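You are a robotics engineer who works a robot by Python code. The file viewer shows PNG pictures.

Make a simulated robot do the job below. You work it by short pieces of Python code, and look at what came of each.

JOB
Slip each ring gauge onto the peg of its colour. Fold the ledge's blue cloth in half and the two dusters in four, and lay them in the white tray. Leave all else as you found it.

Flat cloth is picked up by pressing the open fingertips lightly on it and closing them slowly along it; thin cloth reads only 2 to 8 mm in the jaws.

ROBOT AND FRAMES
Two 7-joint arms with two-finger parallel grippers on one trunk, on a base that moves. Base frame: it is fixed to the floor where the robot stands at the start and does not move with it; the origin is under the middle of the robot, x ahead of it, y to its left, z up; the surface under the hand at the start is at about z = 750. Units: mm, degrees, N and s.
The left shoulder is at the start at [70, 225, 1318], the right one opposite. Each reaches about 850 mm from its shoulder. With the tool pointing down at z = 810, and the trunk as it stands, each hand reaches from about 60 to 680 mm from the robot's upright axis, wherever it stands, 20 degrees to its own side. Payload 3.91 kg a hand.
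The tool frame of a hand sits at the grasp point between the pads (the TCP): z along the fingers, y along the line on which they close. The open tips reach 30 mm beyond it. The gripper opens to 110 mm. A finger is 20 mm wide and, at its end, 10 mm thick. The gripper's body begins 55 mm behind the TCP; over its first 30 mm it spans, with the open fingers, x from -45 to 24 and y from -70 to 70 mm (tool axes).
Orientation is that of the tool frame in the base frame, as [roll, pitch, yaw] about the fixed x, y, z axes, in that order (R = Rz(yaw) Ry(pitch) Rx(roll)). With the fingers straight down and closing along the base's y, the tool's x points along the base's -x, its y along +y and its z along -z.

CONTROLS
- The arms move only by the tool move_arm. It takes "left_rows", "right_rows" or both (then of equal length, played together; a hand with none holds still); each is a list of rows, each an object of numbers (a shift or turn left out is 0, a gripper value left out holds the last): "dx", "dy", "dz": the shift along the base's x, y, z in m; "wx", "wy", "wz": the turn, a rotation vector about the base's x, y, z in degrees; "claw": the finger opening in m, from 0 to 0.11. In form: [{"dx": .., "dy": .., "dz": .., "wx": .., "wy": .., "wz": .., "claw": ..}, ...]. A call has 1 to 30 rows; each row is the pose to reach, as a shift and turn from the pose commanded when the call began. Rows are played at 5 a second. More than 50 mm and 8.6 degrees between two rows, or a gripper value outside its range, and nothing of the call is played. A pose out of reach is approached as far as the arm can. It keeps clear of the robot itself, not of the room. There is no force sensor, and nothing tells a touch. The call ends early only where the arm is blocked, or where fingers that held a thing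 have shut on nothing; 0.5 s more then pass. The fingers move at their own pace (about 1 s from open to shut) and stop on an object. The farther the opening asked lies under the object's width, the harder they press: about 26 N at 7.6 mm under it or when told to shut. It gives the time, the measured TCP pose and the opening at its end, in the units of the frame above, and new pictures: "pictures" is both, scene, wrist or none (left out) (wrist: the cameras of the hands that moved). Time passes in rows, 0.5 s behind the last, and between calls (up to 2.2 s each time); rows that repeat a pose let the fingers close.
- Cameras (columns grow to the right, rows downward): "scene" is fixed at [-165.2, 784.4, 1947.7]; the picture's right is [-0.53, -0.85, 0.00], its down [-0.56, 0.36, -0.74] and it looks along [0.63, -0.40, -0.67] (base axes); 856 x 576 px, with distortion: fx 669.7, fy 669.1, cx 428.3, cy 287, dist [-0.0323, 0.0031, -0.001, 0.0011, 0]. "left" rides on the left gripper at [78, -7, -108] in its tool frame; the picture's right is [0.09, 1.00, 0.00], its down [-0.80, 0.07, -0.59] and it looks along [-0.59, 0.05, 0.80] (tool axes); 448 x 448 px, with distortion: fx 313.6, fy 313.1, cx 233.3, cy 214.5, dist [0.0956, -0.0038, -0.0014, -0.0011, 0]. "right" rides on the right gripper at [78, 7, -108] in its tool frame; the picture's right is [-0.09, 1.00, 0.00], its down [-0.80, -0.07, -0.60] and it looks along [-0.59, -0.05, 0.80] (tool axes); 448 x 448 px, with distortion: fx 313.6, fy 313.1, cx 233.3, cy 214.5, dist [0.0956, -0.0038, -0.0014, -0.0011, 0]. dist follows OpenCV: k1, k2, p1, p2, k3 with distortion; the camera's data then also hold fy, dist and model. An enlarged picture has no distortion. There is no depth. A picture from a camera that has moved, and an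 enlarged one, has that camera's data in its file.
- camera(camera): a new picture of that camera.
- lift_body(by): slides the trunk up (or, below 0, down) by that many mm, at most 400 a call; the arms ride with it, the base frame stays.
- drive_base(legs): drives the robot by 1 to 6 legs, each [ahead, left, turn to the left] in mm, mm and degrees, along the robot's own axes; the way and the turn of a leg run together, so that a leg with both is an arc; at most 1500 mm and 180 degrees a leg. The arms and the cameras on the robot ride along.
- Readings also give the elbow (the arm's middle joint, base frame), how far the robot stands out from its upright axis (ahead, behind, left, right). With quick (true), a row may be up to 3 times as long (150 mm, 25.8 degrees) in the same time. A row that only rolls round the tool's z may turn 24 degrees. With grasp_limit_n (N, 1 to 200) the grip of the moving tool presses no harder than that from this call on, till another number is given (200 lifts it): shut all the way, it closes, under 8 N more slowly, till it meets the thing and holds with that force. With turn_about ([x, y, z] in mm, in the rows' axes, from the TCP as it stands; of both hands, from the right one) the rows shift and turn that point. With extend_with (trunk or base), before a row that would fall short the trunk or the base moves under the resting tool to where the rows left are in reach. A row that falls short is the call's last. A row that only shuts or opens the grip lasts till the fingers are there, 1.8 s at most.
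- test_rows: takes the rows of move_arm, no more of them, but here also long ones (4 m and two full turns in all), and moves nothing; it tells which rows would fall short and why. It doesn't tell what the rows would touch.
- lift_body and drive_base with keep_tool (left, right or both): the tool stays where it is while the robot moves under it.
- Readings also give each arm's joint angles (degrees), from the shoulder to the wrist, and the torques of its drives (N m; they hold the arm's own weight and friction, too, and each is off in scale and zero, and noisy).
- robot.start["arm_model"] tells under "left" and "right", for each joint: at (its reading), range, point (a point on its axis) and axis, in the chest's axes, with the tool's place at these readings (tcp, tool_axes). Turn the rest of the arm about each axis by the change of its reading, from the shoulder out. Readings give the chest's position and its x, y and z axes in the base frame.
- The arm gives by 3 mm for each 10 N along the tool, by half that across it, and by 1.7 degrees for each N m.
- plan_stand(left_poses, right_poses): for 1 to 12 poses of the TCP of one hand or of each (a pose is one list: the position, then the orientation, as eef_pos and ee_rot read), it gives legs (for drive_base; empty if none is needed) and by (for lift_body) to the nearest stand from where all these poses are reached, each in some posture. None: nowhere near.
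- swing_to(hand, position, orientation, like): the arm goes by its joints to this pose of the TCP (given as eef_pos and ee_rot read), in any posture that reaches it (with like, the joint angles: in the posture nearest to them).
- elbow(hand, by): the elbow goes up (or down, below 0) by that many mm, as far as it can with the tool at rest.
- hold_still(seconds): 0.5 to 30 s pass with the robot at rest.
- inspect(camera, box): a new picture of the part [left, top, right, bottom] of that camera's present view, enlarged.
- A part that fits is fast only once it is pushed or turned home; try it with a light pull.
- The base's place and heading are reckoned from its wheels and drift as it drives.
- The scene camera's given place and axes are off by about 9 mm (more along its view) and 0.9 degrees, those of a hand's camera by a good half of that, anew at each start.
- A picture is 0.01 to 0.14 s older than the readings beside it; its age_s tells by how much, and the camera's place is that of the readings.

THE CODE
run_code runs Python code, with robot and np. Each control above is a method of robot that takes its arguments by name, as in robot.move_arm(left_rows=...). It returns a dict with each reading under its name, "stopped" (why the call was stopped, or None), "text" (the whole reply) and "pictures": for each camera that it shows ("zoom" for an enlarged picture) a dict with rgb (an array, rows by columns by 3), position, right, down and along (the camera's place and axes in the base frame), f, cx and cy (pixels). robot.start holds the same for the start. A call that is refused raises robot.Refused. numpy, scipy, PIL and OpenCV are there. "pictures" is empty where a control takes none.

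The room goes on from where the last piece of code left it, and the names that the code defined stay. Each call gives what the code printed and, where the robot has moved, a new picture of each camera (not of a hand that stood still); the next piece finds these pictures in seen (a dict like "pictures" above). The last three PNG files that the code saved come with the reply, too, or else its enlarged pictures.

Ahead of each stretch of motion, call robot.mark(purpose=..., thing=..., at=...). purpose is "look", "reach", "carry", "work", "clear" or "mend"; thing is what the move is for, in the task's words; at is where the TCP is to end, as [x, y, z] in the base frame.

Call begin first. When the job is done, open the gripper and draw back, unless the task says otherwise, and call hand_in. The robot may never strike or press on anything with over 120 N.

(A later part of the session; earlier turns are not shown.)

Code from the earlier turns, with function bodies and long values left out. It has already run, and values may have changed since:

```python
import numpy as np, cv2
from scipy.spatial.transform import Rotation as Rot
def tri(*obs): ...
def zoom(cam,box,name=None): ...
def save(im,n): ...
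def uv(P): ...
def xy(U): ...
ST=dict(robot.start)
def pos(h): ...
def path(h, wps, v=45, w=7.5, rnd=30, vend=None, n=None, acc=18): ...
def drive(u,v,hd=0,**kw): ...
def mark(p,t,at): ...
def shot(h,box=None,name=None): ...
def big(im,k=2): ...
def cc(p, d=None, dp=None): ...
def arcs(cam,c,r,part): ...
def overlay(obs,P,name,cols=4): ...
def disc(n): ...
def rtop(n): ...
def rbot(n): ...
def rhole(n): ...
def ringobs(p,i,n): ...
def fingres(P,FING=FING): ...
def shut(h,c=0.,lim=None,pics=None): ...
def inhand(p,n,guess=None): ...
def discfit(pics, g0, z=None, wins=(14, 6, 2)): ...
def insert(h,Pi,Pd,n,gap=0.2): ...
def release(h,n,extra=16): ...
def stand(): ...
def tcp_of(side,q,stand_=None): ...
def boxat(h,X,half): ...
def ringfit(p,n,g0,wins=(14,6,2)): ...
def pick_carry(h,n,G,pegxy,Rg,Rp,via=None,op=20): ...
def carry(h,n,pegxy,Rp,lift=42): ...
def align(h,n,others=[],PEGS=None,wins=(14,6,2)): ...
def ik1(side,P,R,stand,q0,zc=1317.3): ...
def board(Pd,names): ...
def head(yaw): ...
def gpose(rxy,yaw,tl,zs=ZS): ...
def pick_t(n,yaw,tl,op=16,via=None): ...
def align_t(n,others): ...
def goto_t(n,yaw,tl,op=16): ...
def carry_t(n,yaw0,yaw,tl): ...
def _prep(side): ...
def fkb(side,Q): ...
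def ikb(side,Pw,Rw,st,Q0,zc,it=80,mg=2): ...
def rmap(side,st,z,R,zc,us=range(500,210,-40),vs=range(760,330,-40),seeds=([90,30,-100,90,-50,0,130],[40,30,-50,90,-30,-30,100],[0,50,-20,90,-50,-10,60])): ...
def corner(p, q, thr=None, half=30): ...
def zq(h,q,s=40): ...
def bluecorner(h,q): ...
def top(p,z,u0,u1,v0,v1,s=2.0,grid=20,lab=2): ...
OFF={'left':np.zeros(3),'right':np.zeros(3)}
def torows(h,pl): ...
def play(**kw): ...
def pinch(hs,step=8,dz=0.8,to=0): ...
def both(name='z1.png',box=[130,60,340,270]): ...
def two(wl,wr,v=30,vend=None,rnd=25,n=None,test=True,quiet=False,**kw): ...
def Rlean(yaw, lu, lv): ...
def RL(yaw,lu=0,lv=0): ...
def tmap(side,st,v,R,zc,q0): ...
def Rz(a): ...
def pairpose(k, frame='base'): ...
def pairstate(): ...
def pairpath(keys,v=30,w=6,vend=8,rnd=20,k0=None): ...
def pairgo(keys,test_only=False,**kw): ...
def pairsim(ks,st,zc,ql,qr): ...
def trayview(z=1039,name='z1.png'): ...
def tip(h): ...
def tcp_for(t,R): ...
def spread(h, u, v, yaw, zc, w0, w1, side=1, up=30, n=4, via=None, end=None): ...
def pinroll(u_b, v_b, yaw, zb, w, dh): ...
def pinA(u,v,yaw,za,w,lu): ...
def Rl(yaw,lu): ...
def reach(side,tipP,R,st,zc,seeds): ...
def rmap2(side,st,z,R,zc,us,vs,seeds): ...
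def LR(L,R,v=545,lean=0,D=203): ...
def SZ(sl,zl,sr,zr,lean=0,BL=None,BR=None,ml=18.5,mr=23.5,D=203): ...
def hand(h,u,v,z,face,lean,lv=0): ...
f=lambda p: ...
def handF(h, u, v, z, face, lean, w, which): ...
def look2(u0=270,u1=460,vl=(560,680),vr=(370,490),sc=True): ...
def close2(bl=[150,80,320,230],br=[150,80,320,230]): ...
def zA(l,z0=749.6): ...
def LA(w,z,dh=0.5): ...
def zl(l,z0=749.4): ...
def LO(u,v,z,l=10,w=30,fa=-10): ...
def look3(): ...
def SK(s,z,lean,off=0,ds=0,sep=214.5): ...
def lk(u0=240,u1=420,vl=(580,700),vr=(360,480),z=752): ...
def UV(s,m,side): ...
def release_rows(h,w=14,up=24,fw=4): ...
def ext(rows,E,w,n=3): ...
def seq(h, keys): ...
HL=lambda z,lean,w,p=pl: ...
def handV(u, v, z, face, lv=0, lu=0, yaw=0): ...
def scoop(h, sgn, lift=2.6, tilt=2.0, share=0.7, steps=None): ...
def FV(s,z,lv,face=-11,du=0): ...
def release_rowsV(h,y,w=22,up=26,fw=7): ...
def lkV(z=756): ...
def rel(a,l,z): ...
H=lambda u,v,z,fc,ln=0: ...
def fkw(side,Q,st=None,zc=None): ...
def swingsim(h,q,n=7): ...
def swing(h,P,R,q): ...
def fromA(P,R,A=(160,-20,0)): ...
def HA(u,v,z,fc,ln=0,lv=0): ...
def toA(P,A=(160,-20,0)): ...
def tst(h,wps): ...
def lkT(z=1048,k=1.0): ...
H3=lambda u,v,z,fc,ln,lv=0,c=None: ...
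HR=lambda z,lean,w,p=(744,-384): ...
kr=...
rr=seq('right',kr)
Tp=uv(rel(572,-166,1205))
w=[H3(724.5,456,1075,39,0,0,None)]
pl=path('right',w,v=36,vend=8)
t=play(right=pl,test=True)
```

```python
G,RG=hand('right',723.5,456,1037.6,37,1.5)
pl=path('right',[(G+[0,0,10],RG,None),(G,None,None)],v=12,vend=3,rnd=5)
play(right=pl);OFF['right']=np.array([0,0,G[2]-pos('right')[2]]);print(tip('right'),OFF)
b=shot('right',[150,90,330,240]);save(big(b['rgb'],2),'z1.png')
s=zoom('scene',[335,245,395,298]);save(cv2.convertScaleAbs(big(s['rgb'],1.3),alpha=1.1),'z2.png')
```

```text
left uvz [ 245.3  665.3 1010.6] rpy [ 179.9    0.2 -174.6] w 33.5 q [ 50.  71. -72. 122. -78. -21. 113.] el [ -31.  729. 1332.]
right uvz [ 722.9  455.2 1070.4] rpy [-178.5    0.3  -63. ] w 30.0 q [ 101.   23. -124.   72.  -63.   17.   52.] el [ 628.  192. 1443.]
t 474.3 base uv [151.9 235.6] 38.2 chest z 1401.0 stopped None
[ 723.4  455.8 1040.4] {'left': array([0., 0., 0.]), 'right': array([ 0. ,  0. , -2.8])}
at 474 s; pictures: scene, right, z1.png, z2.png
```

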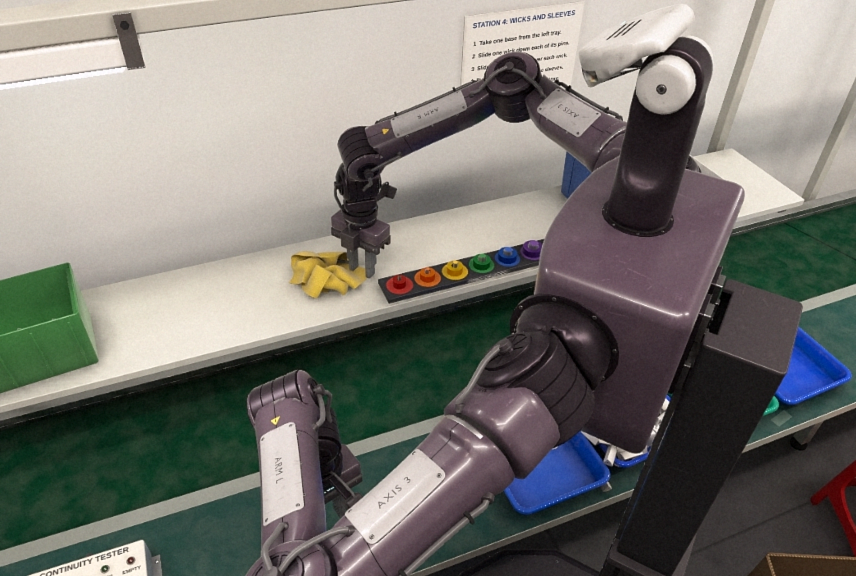

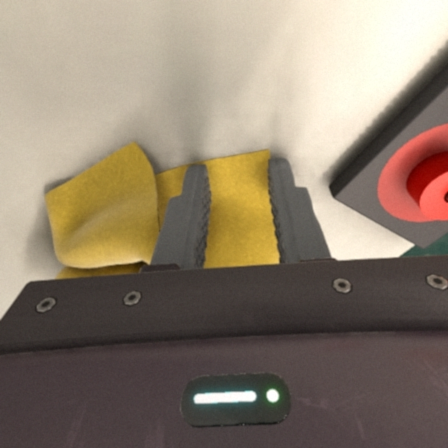

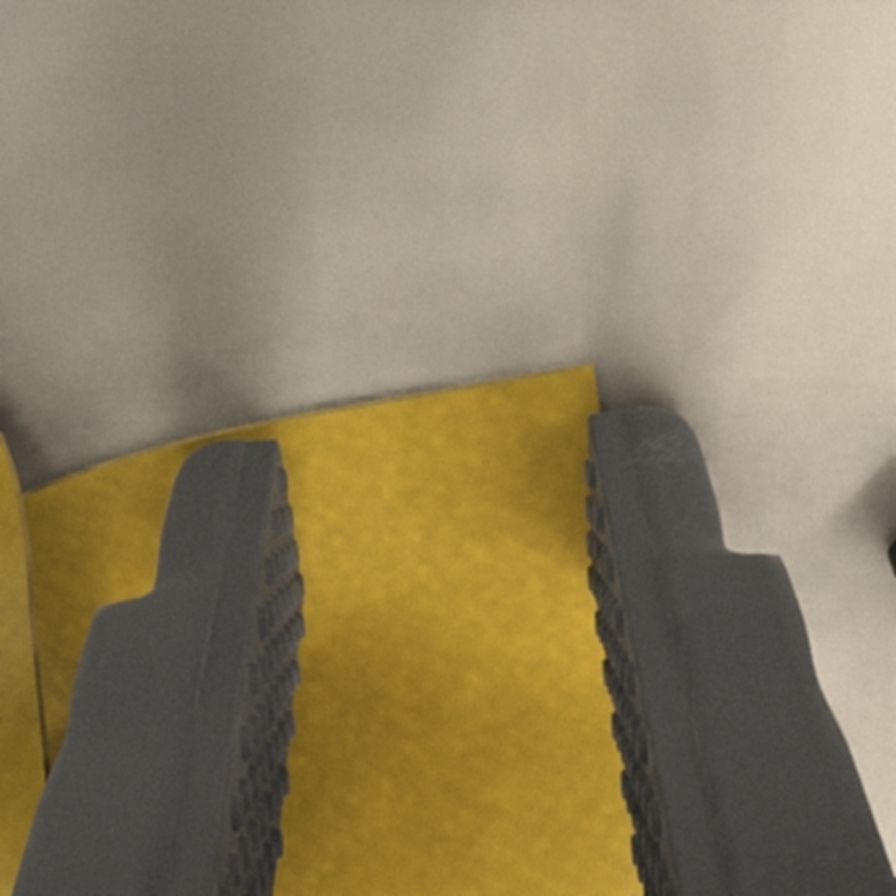

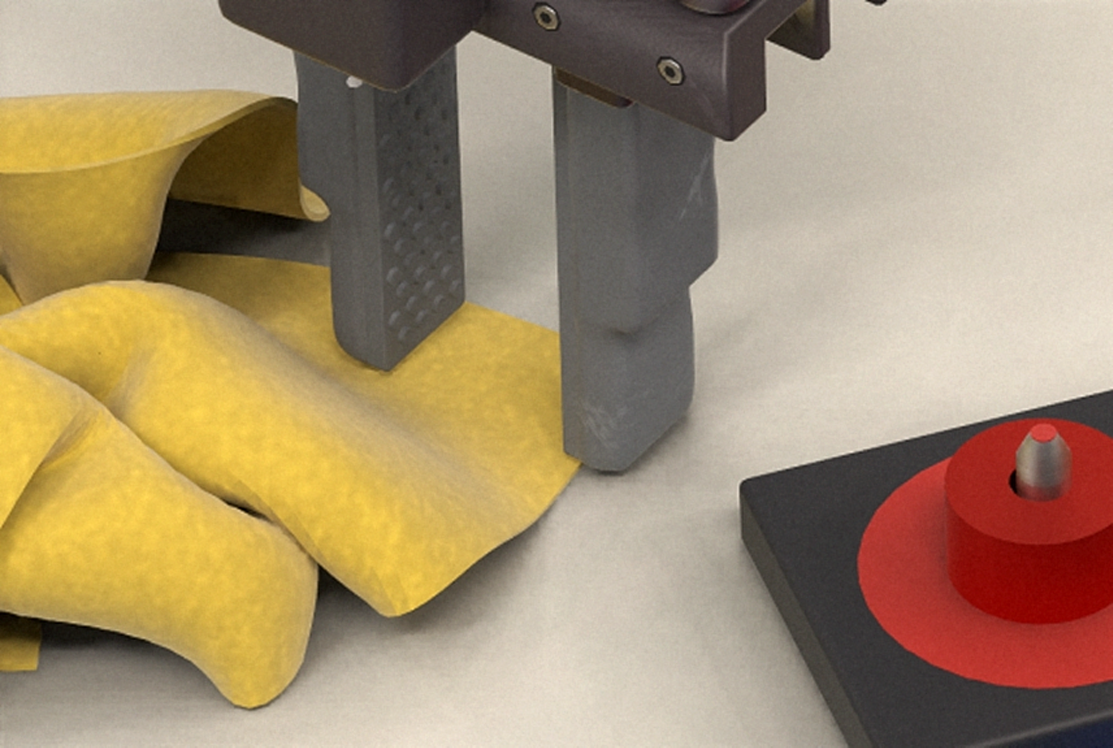

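```python
al=np.array([np.cos(np.radians(37)),np.sin(np.radians(37))]);pin=np.array([723.5,456])+15*al
HF=lambda z,lean,w:handF('right',*pin,z,37,lean,w,1)
rr=seq('right',[(HF(1038.6,-5,30),1),(HF(1038.6,-4.5,38),2),(HF(1038.6,1.5,38),2)])
mark('work','yellow duster (pinch corner)',rr[-1][0])
play(right=rr,quiet=True);OFF['right']=np.array([0,0,rr[-1][0][2]-pos('right')[2]]);print(tip('right'),OFF,ST['right_gripper_width'])
b=shot('right',[150,90,330,240]);save(big(b['rgb'],2),'z2.png')
rows=scoop('right',1,lift=2.6,tilt=0,share=0.5)
P,R,_=rows[-1];rows+=[(P+[0,0,3],R,0.),(P+[0,0,7],R,0.)]
play(right=rows);print(tip('right'))
b=shot('right',[150,90,330,240]);save(big(b['rgb'],2),'z1.png')
```

```text
[ 721.4  453.9 1039.6] {'left': array([0., 0., 0.]), 'right': array([ 0. ,  0. , -1.5])} 37.8
left uvz [ 246.1  665.3 1010.5] rpy [ 179.9    0.2 -174.7] w 33.5 q [ 50.  71. -72. 122. -78. -21. 113.] el [ -31.  729. 1332.]
right uvz [ 727.   458.5 1079.4] rpy [-178.5    0.   -62.7] w 2.0 q [ 101.   22. -123.   71.  -65.   18.   51.] el [ 626.  193. 1446.]
t 479.0 base uv [151.9 235.6] 38.2 chest z 1400.8 stopped None
[ 727.6  459.  1049.4]
at 479 s; pictures: scene, right, z2.png, z1.png
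```

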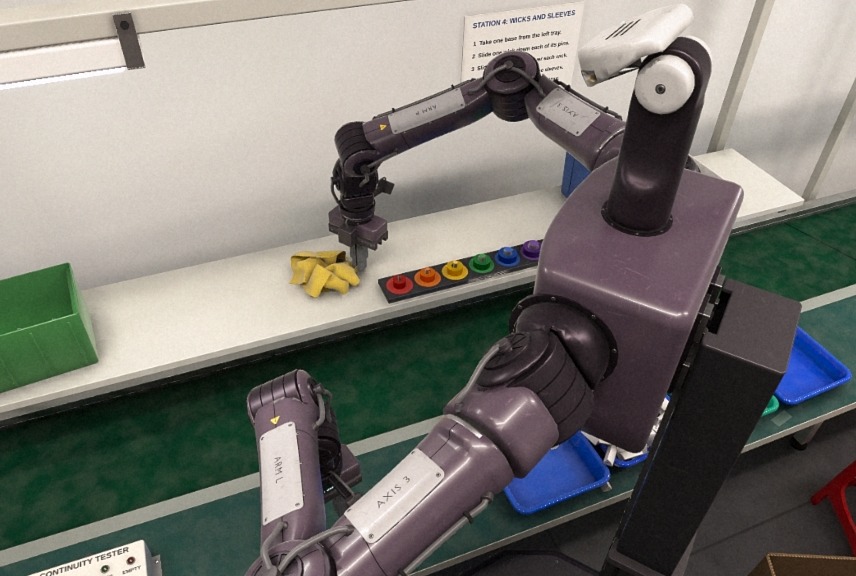

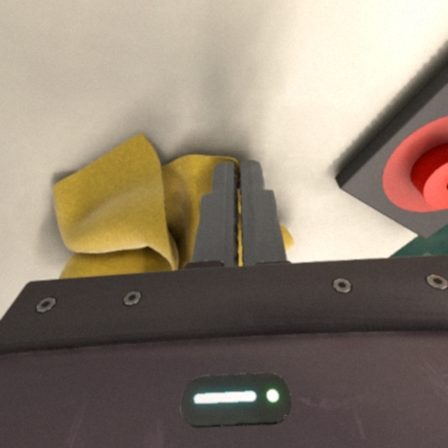

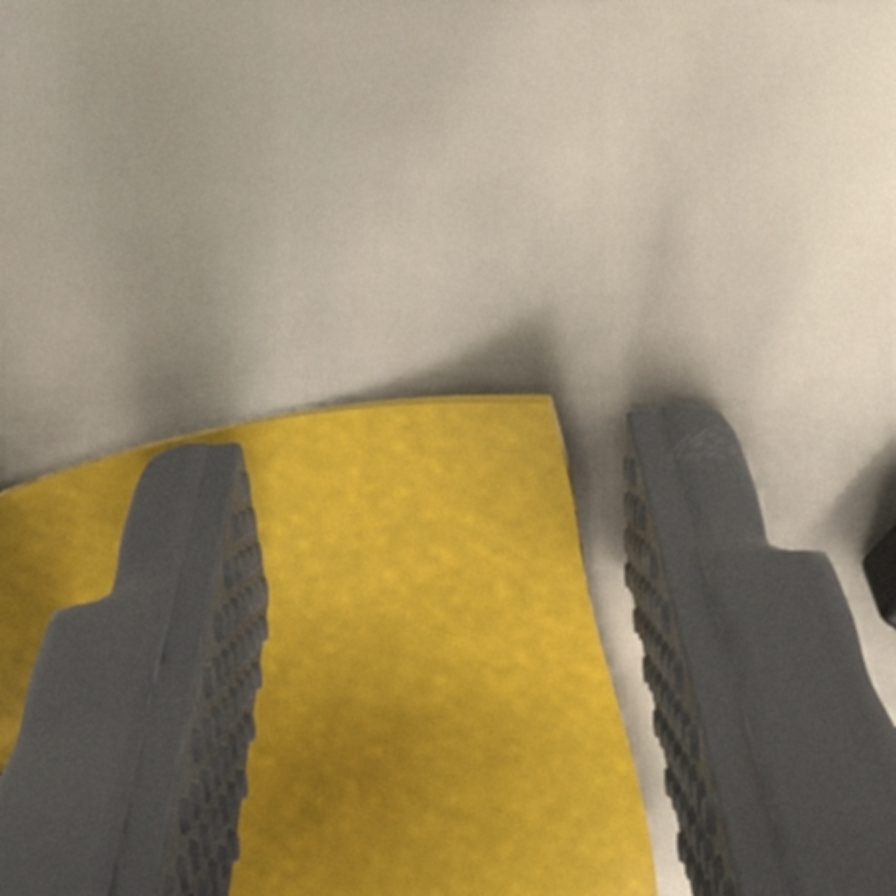

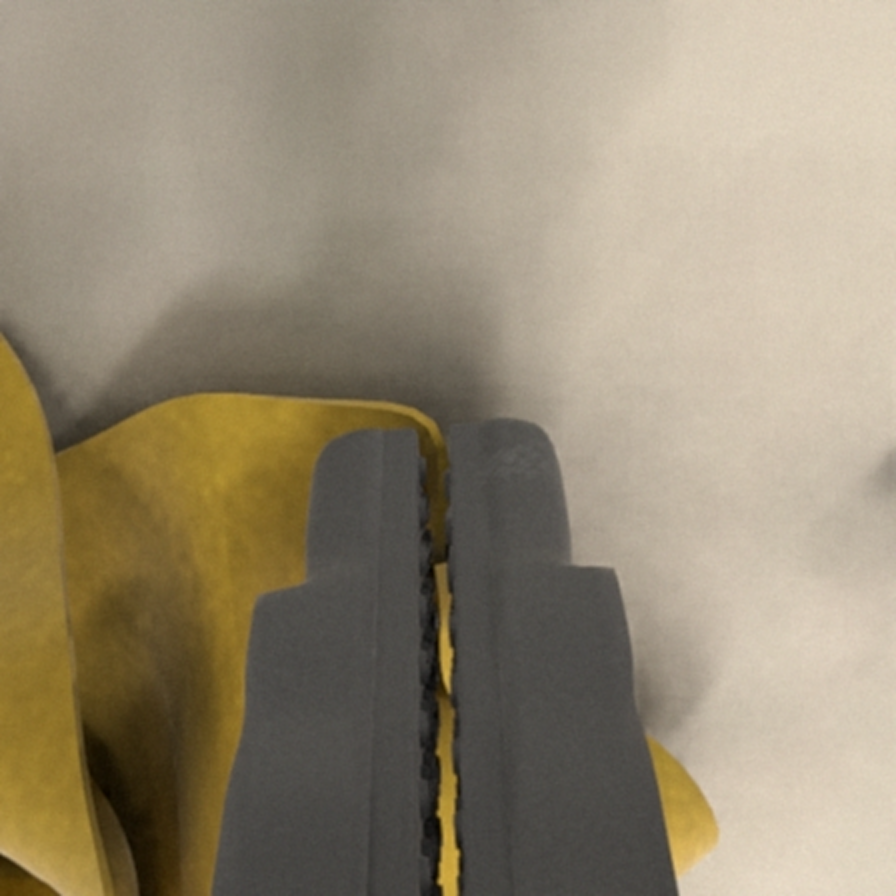

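```python
w=[H3(705,452,1068,28,0),H3(645,456,1072,6,0)]
pl=path('right',w,v=16,w=6,vend=8,rnd=20);t=play(right=pl,test=True)
def lkS():
    b=shot('right');save(big(b['rgb'],2),'z1.png')
    s=zoom('scene',[230,215,410,345]);save(cv2.convertScaleAbs(big(s['rgb'],1.4),alpha=1.1),'z2.png')
    save(top(s,1042,560,880,380,760,3),'z3.png');return b,s
if 'every row' in t['text']:
    mark('work','yellow duster (draw it open)',w[-1][0])
    play(right=pl);b,s=lkS()
```

```text
6 rows: every row is in reach
left uvz [ 245.8  665.5 1010.4] rpy [ 179.9    0.2 -174.7] w 33.5 q [ 50.  71. -72. 122. -79. -21. 114.] el [ -31.  729. 1331.]
right uvz [ 644.4  455.5 1101.7] rpy [180.    0.  -93.7] w 1.8 q [ 102.   26. -113.   87.  -72.   11.   92.] el [ 631.  175. 1448.]
t 480.6 base uv [151.9 235.6] 38.2 chest z 1399.9 stopped None
at 481 s; pictures: scene, right, z1.png, z2.png, z3.png
```

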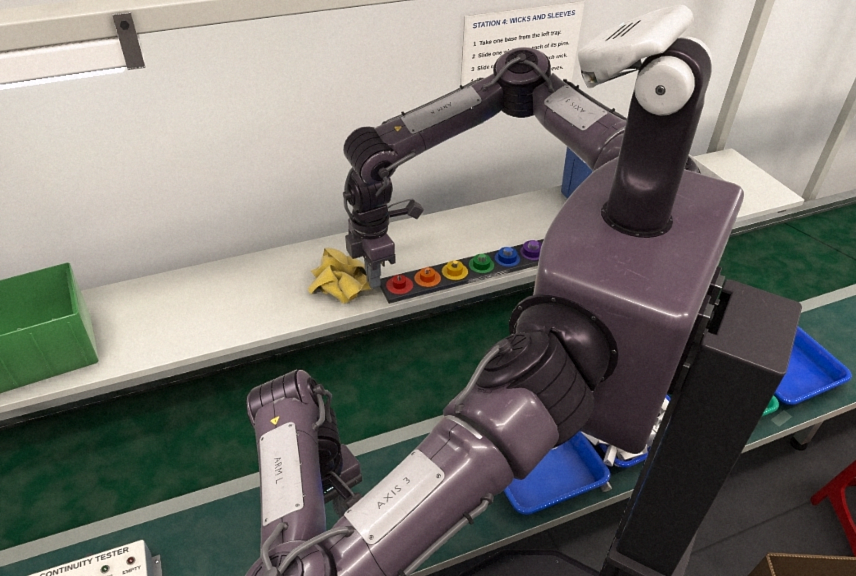

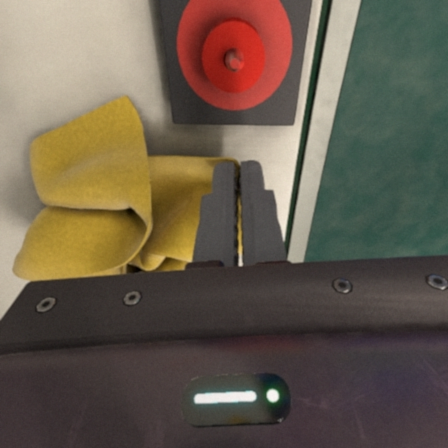

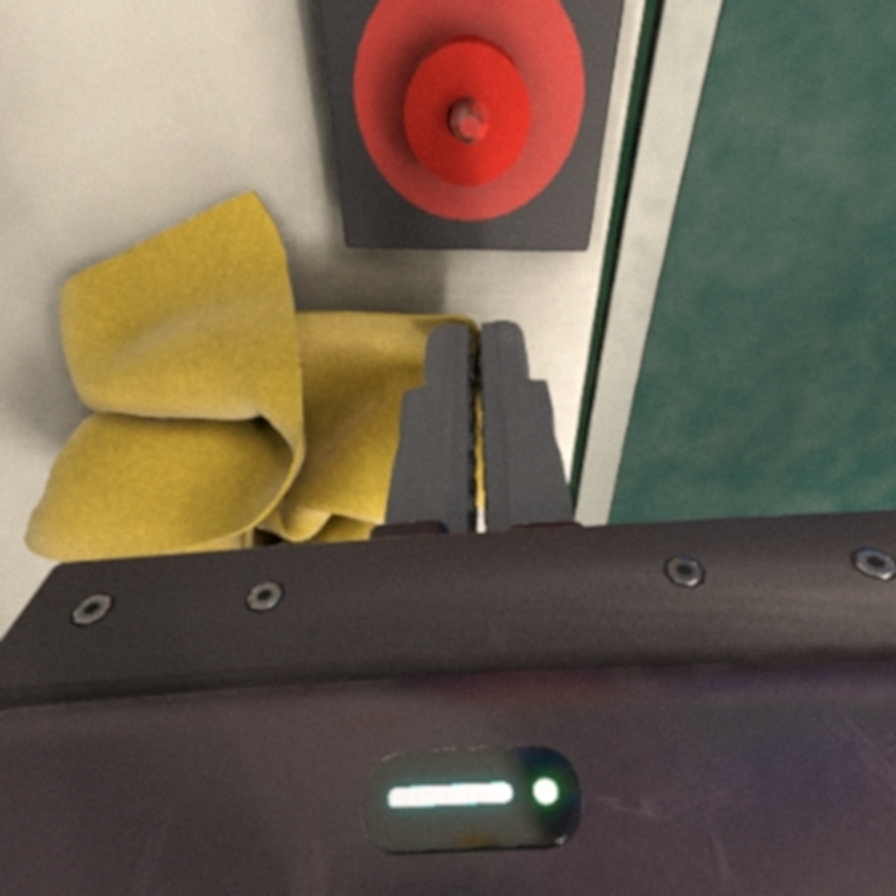

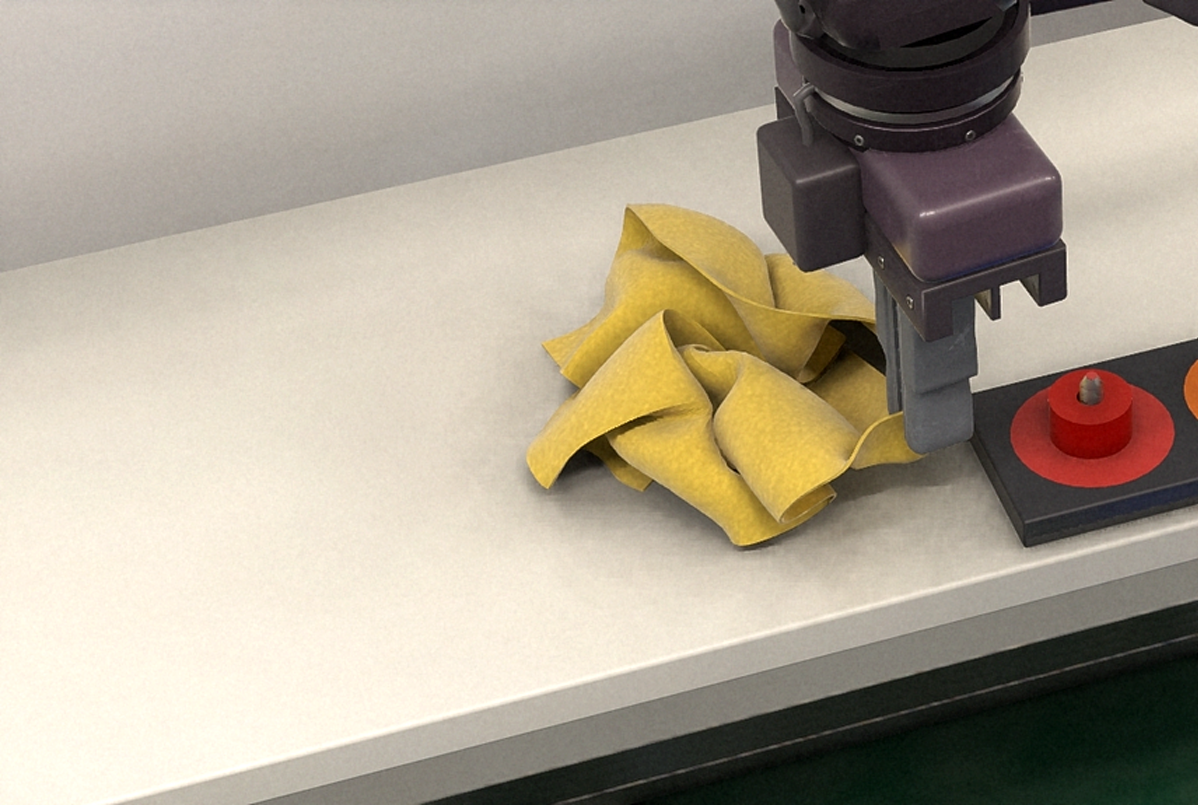

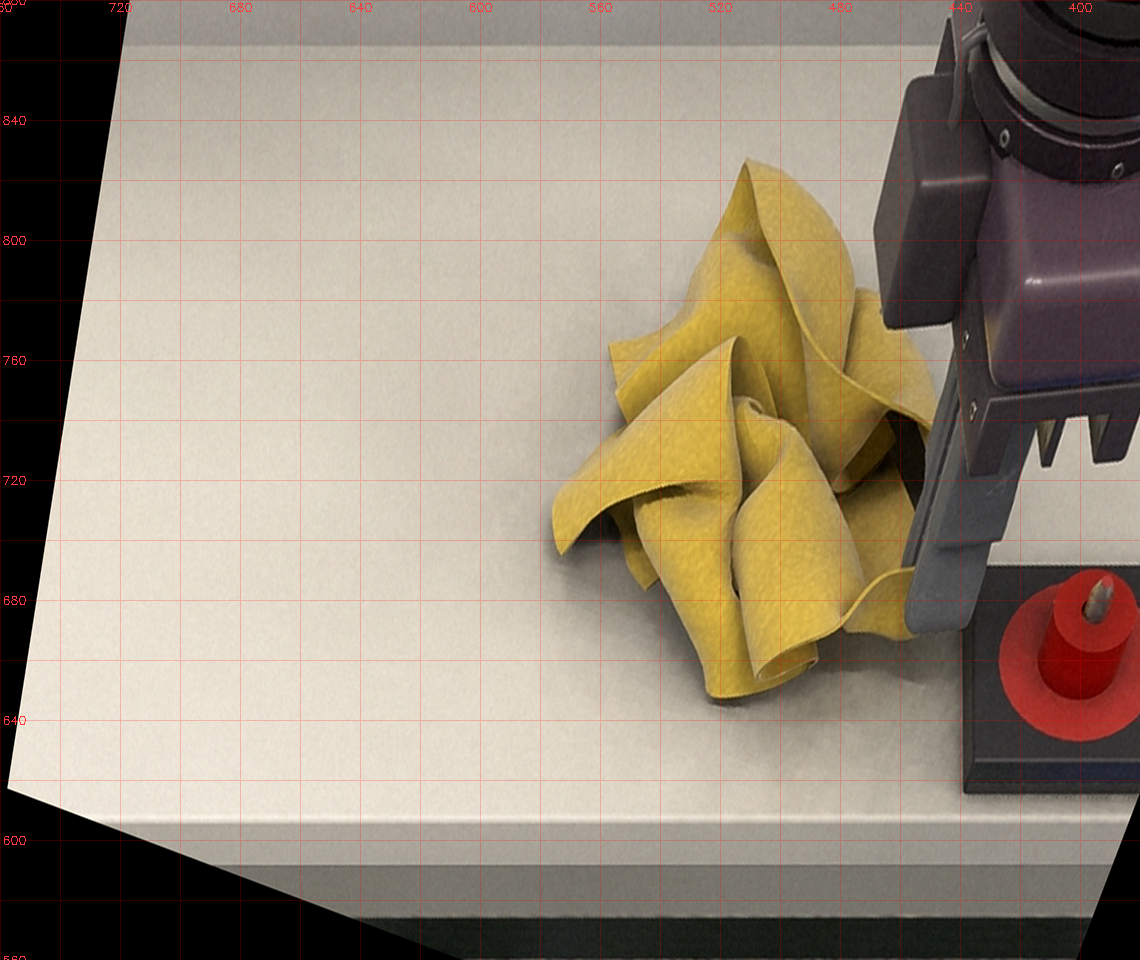

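```python
w=[H3(665,490,1150,12,0),H3(640,520,1235,20,3),H3(520,520,1215,20,3),H3(470,510,1160,15,0)]
pl=path('right',w,v=30,w=6,vend=8,rnd=45);t=play(right=pl,test=True)
if 'every row' in t['text']:
    mark('carry','yellow duster (to the ledge)',w[-1][0])
    play(right=pl)
    b=shot('right');save(big(b['rgb'],2),'z1.png')
    s=zoom('scene',[260,260,480,480]);save(cv2.convertScaleAbs(big(s['rgb'],1.4),alpha=1.1),'z2.png')
```

```text
14 rows: every row is in reach
left uvz [ 245.8  665.5 1010.4] rpy [ 179.9    0.2 -174.6] w 33.5 q [ 50.  71. -72. 122. -79. -21. 114.] el [ -30.  730. 1330.]
right uvz [ 469.9  510.6 1190.5] rpy [-179.9   -0.1  -84.6] w 1.8 q [ 118.    8. -110.  101.  -69.   24.  115.] el [ 570.  245. 1536.]
t 484.0 base uv [151.9 235.6] 38.2 chest z 1399.5 stopped None
at 485 s; pictures: scene, right, z1.png, z2.png
```

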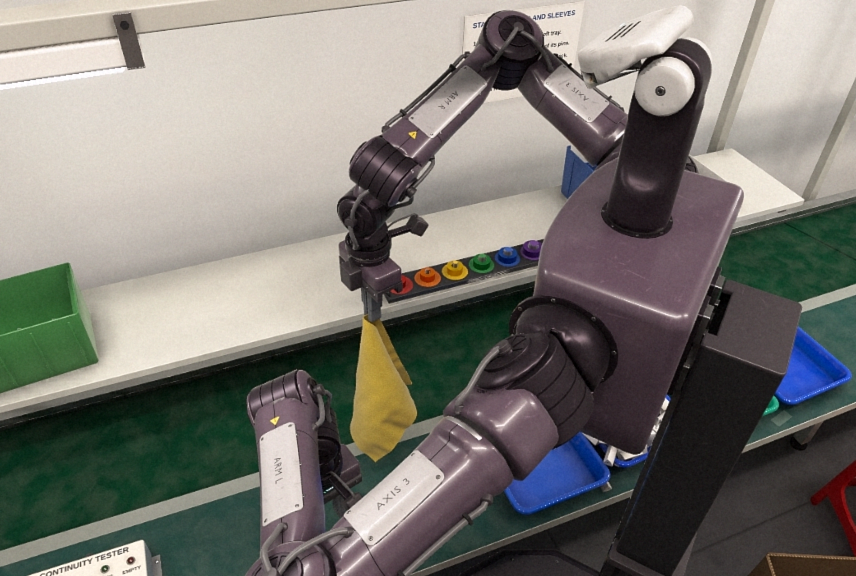

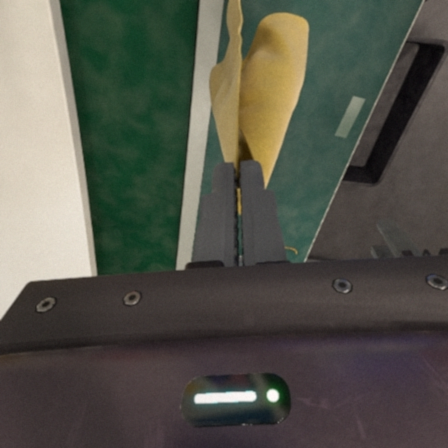

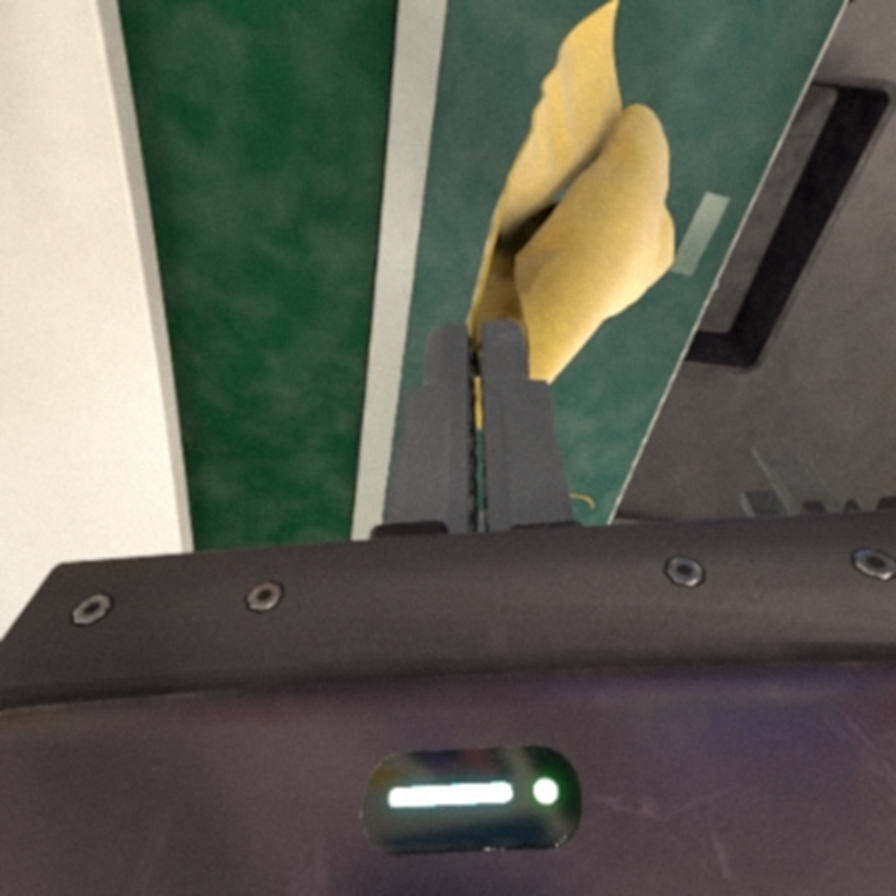

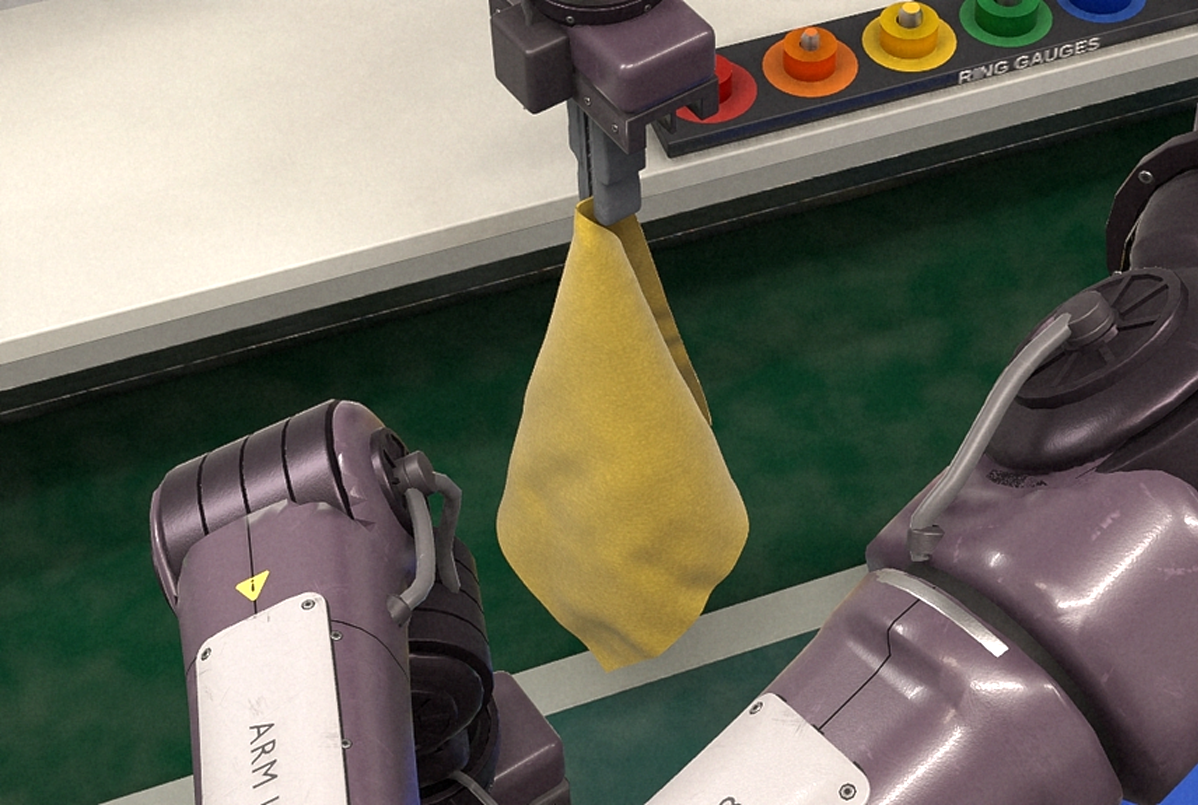

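```python
b=shot('right',[150,0,350,200]);save(cv2.convertScaleAbs(big(b['rgb'],2),alpha=1.3),'z1.png')
s=zoom('scene',[320,305,460,470]);save(cv2.convertScaleAbs(big(s['rgb'],1.5),alpha=1.3),'z2.png')
a=shot('left');save(big(a['rgb'],2),'z3.png');print(b['rgb'].shape,s['rgb'].shape)
```

```text
(448, 448, 3) (575, 856, 3)
at 488 s; pictures: z1.png, z2.png, z3.png
```

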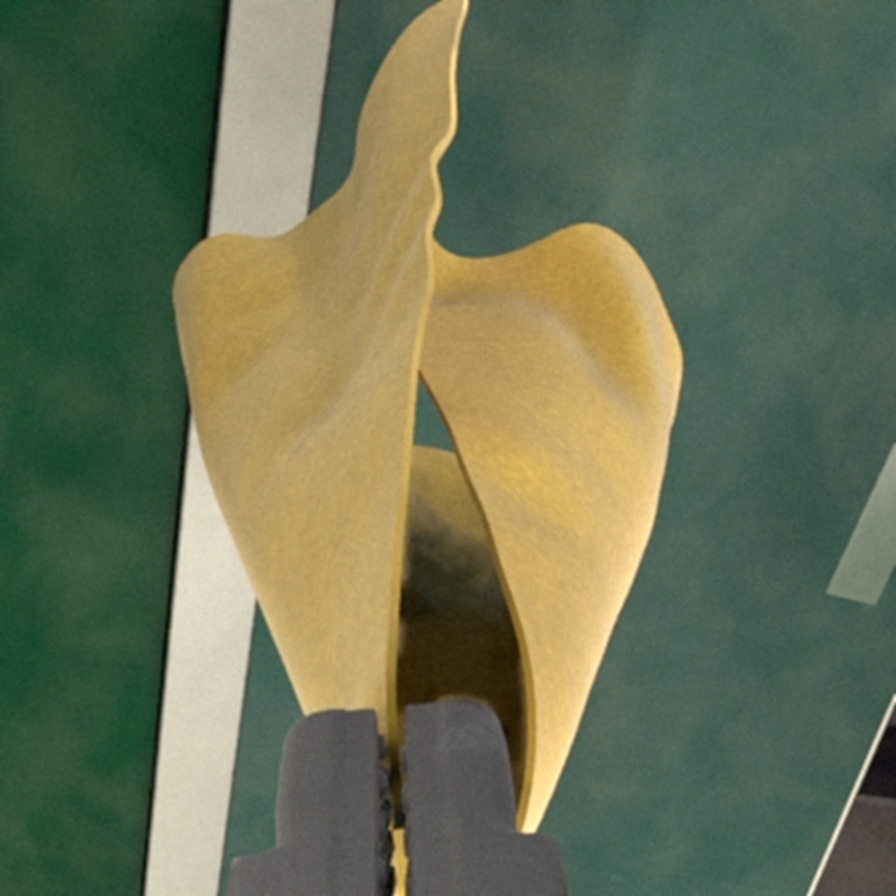

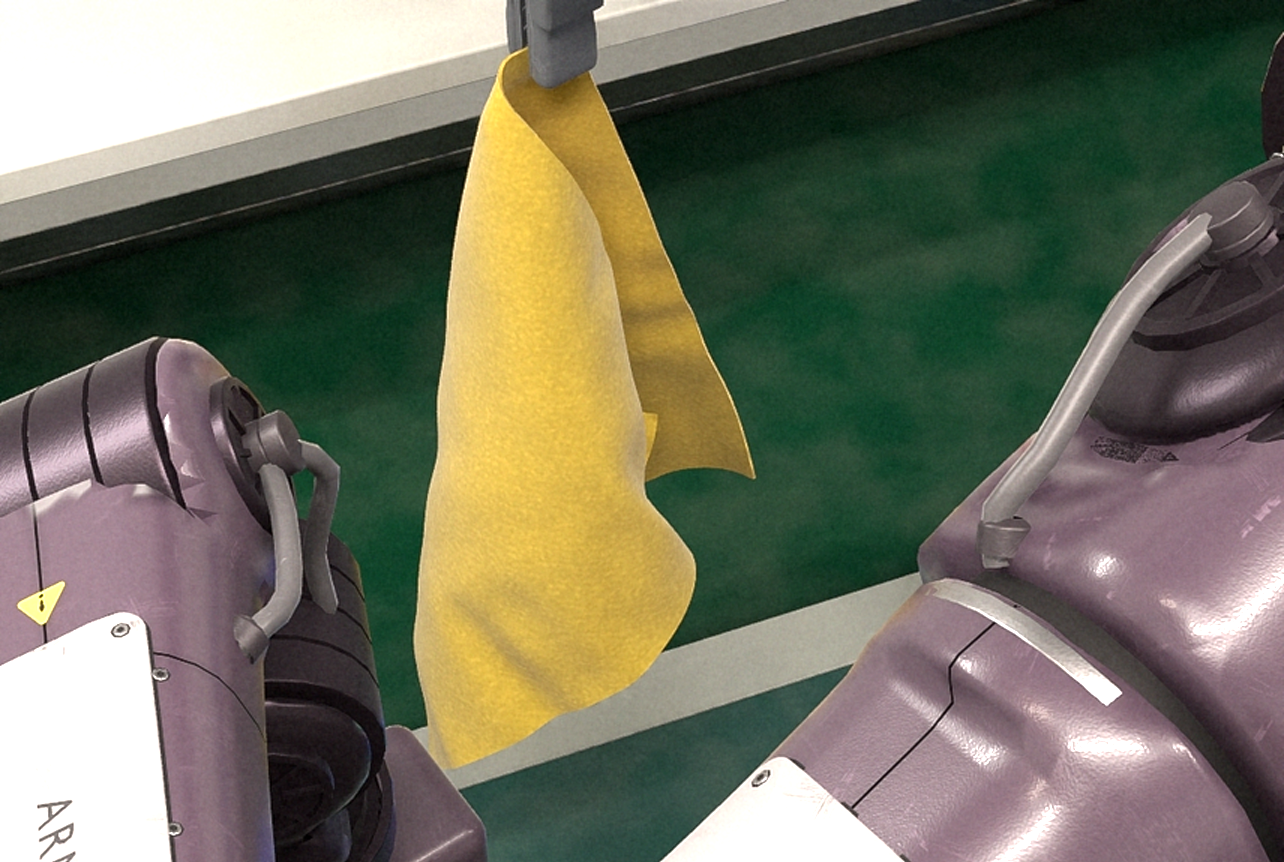

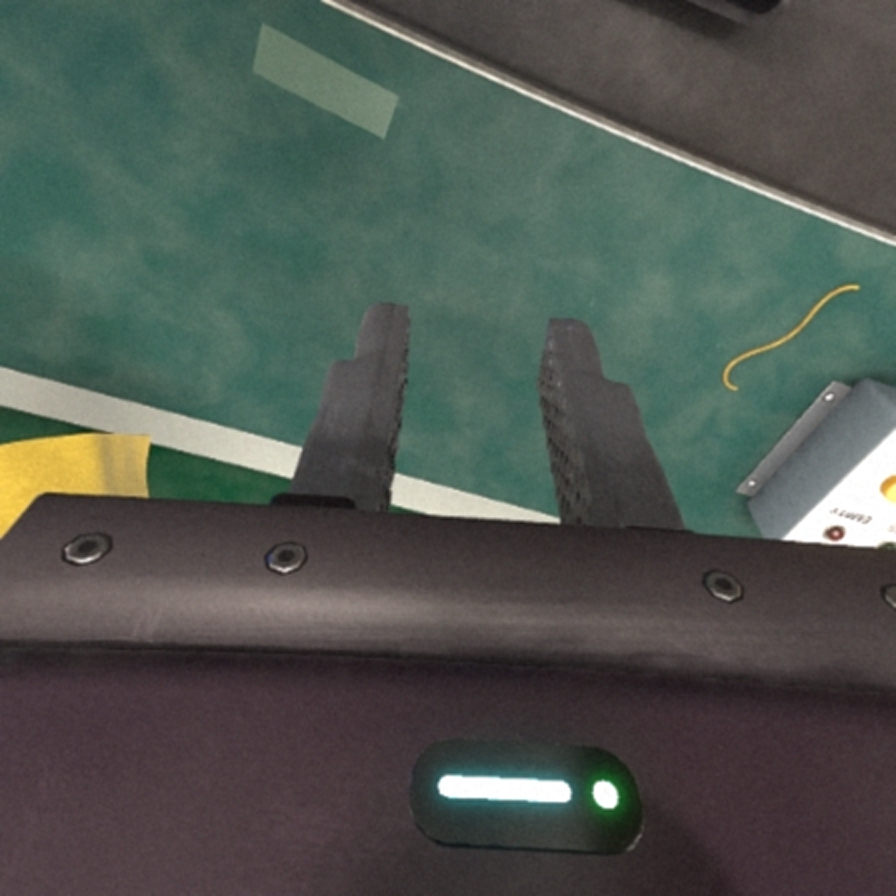

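```python
cb=cc(b);cs=cc(s);ca=cc(a)
X,e=tri((cs,455/1.5,768/1.5),(ca,150/2,437/2));print('Y3',uv(X),e)
X,e=tri((cs,754/1.5,478/1.5),(cb,468/2,-8/2));print('Y2',uv(X),e)
print(tip('right'))
def LH(u,v,z,fc,ln=0,lv=0,c=None): return (*hand('left',u,v,z,fc,ln,lv),c)
def tst2(wl,wr):
    n=max(len(wl),len(wr));wl=wl+[wl[-1]]*(n-len(wl));wr=wr+[wr[-1]]*(n-len(wr))
    return robot.test_rows(left_rows=torows('left',[(p,R,30.) for p,R,c in wl]),right_rows=torows('right',[(p,R,0.) for p,R,c in wr]))['text']
for Lp in [LH(330,820,950,30,0,-10),LH(450,780,930,10,0,-10)]:
  for st0 in [(290,560,1070,0,0,-15),(290,540,1070,5,0,0),(270,540,1070,5,-8,-10),(310,560,1070,0,-10,-15)]:
    wr=[H3(450,510,1130,12,0),H3(*st0),H3(350,510,960,0,-10,-8),H3(430,450,840,0,-10,0),H3(495,400,765,0,-10,0)]
    print(uv(Lp[0]).round(0),st0,tst2([Lp],wr)[:230])
```

```text
Y3 [424.6 565.6 862. ] [12.7, 12.7]
Y2 [467.9 444.2 928.7] [2.6, 2.6]
[ 470.   510.6 1160.5]
[327. 825. 980.] (290, 560, 1070, 0, 0, -15) right hand would fall short: row 2, 3 (row 2: the arm would meet the robot's body; short by 56.0 mm and 6.0 degrees; another posture of the arm reaches the last pose; with extend_with the robot looks for a place from which the row
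[327. 825. 980.] (290, 540, 1070, 5, 0, 0) every row is in reach
[327. 825. 980.] (270, 540, 1070, 5, -8, -10) right hand would fall short: row 2 (row 2: the arm would meet the robot's body; short by 18.0 mm and 1.0 degrees; another posture of the arm reaches the last pose; with extend_with the robot looks for a place from which the rows a
[327. 825. 980.] (310, 560, 1070, 0, -10, -15) right hand would fall short: row 2 (row 2: the arm would meet the robot's body; short by 19.0 mm and 2.0 degrees; another posture of the arm reaches the last pose; with extend_with the robot looks for a place from which the rows a
[449. 785. 960.] (290, 560, 1070, 0, 0, -15) right hand would fall short: row 2, 3 (row 2: the arm would meet the robot's body; short by 56.0 mm and 6.0 degrees; another posture of the arm reaches the last pose; with extend_with the robot looks for a place from which the row
[449. 785. 960.] (290, 540, 1070, 5, 0, 0) every row is in reach
[449. 785. 960.] (270, 540, 1070, 5, -8, -10) right hand would fall short: row 2 (row 2: the arm would meet the robot's body; short by 18.0 mm and 1.0 degrees; another posture of the arm reaches the last pose; with extend_with the robot looks for a place from which the rows a
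[449. 785. 960.] (310, 560, 1070, 0, -10, -15) right hand would fall short: row 2 (row 2: the arm would meet the robot's body; short by 19.0 mm and 2.0 degrees; another posture of the arm reaches the last pose; with extend_with the robot looks for a place from which the rows a
at 492 s; pictures: scene
```

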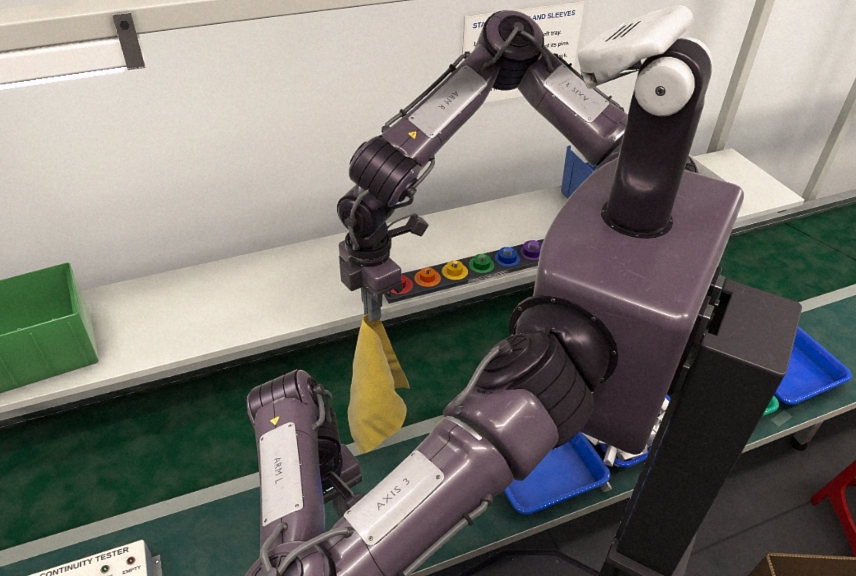

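```python
def HD(u,v,z,fc,tilt=0,az=45,c=None):
    # right hand, facing fc; fingers tilted by 'tilt' toward bench azimuth az
    R=Rot.from_rotvec(np.radians(tilt)*np.array([np.sin(np.radians(az-9.8)),-np.cos(np.radians(az-9.8)),0])).as_matrix()@hand('right',0,0,0,fc,0)[1]
    return (xy([u,v,z])-30*R[:,2],R,c)
print(uv(HD(0,0,0,110,20)[1][:,2]*100))
T0=np.array([510,648.]);dd=np.array([-240,-223.]);dd/=np.linalg.norm(dd)
LP=lambda h,z,fc,tl:HD(*(T0+dd*h),z,fc,tl)
app=[HD(500,580,1140,60,8),LP(-52,1066,112,16)]
lay=[LP(-35,1049,112,16),LP(52,1038,118,16),LP(110,995,135,18),LP(170,938,160,18),LP(220,885,190,18),LP(270,828,225,18),LP(310,780,258,18),LP(327,763,270,18)]
print(tst('right',app+lay))
pl=path('right',app,v=26,w=6,vend=6,rnd=40);t=play(right=pl,test=True)
```

```text
[ 24.2  24.2 -94. ]
every row is in reach
18 rows: every row is in reach
at 494 s; pictures: scene
```

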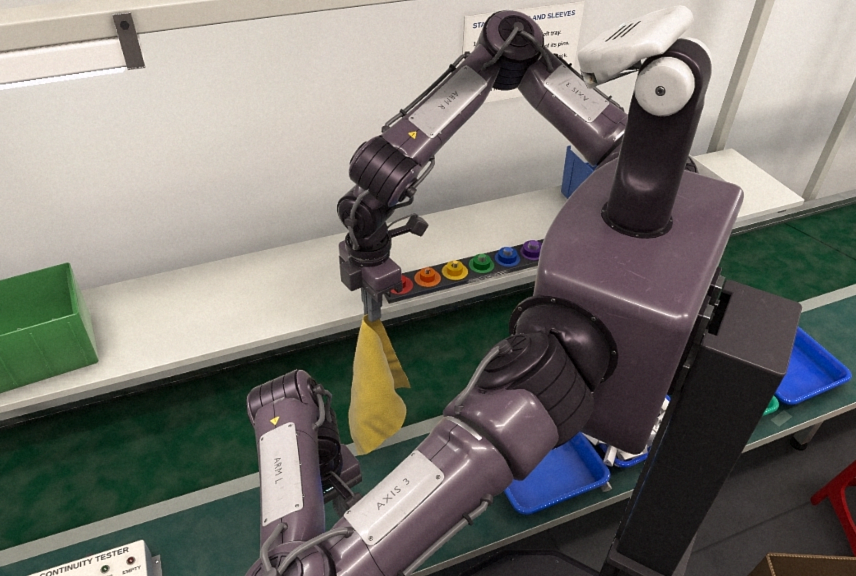

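```python
app=[HD(500,580,1140,60,8),LP(-52,1076,112,16)]
pl=path('right',app,v=26,w=6,vend=5,rnd=40)
mark('carry','yellow duster (to the ledge)',LP(327,763,270,18)[0])
play(right=pl)
```

```text
left uvz [ 245.8  665.5 1010.4] rpy [ 179.9    0.2 -174.7] w 33.5 q [ 50.  71. -72. 122. -79. -21. 114.] el [ -30.  730. 1330.]
right uvz [ 542.3  678.1 1103.8] rpy [-173.6  -14.8   10.9] w 1.8 q [ 102.  -15. -122.   57.  -59.   13.    4.] el [ 507.  347. 1449.]
t 498.2 base uv [151.9 235.6] 38.2 chest z 1399.8 stopped None
at 498 s; pictures: scene, right
```

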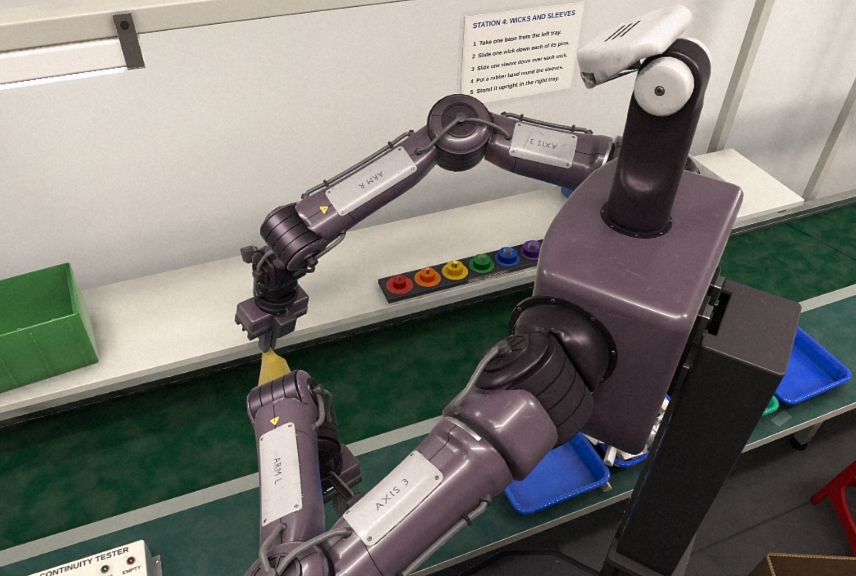

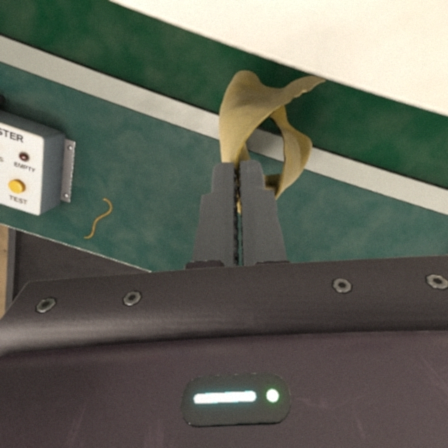

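```python
b=shot('right',[120,0,380,230]);save(cv2.convertScaleAbs(big(b['rgb'],2),alpha=1.3),'z1.png')
s=zoom('scene',[200,300,400,500]);save(cv2.convertScaleAbs(big(s['rgb'],1.5),alpha=1.3),'z2.png')
a=shot('left');save(big(a['rgb'],2),'z3.png')
```

```text
at 501 s; pictures: z1.png, z2.png, z3.png
```

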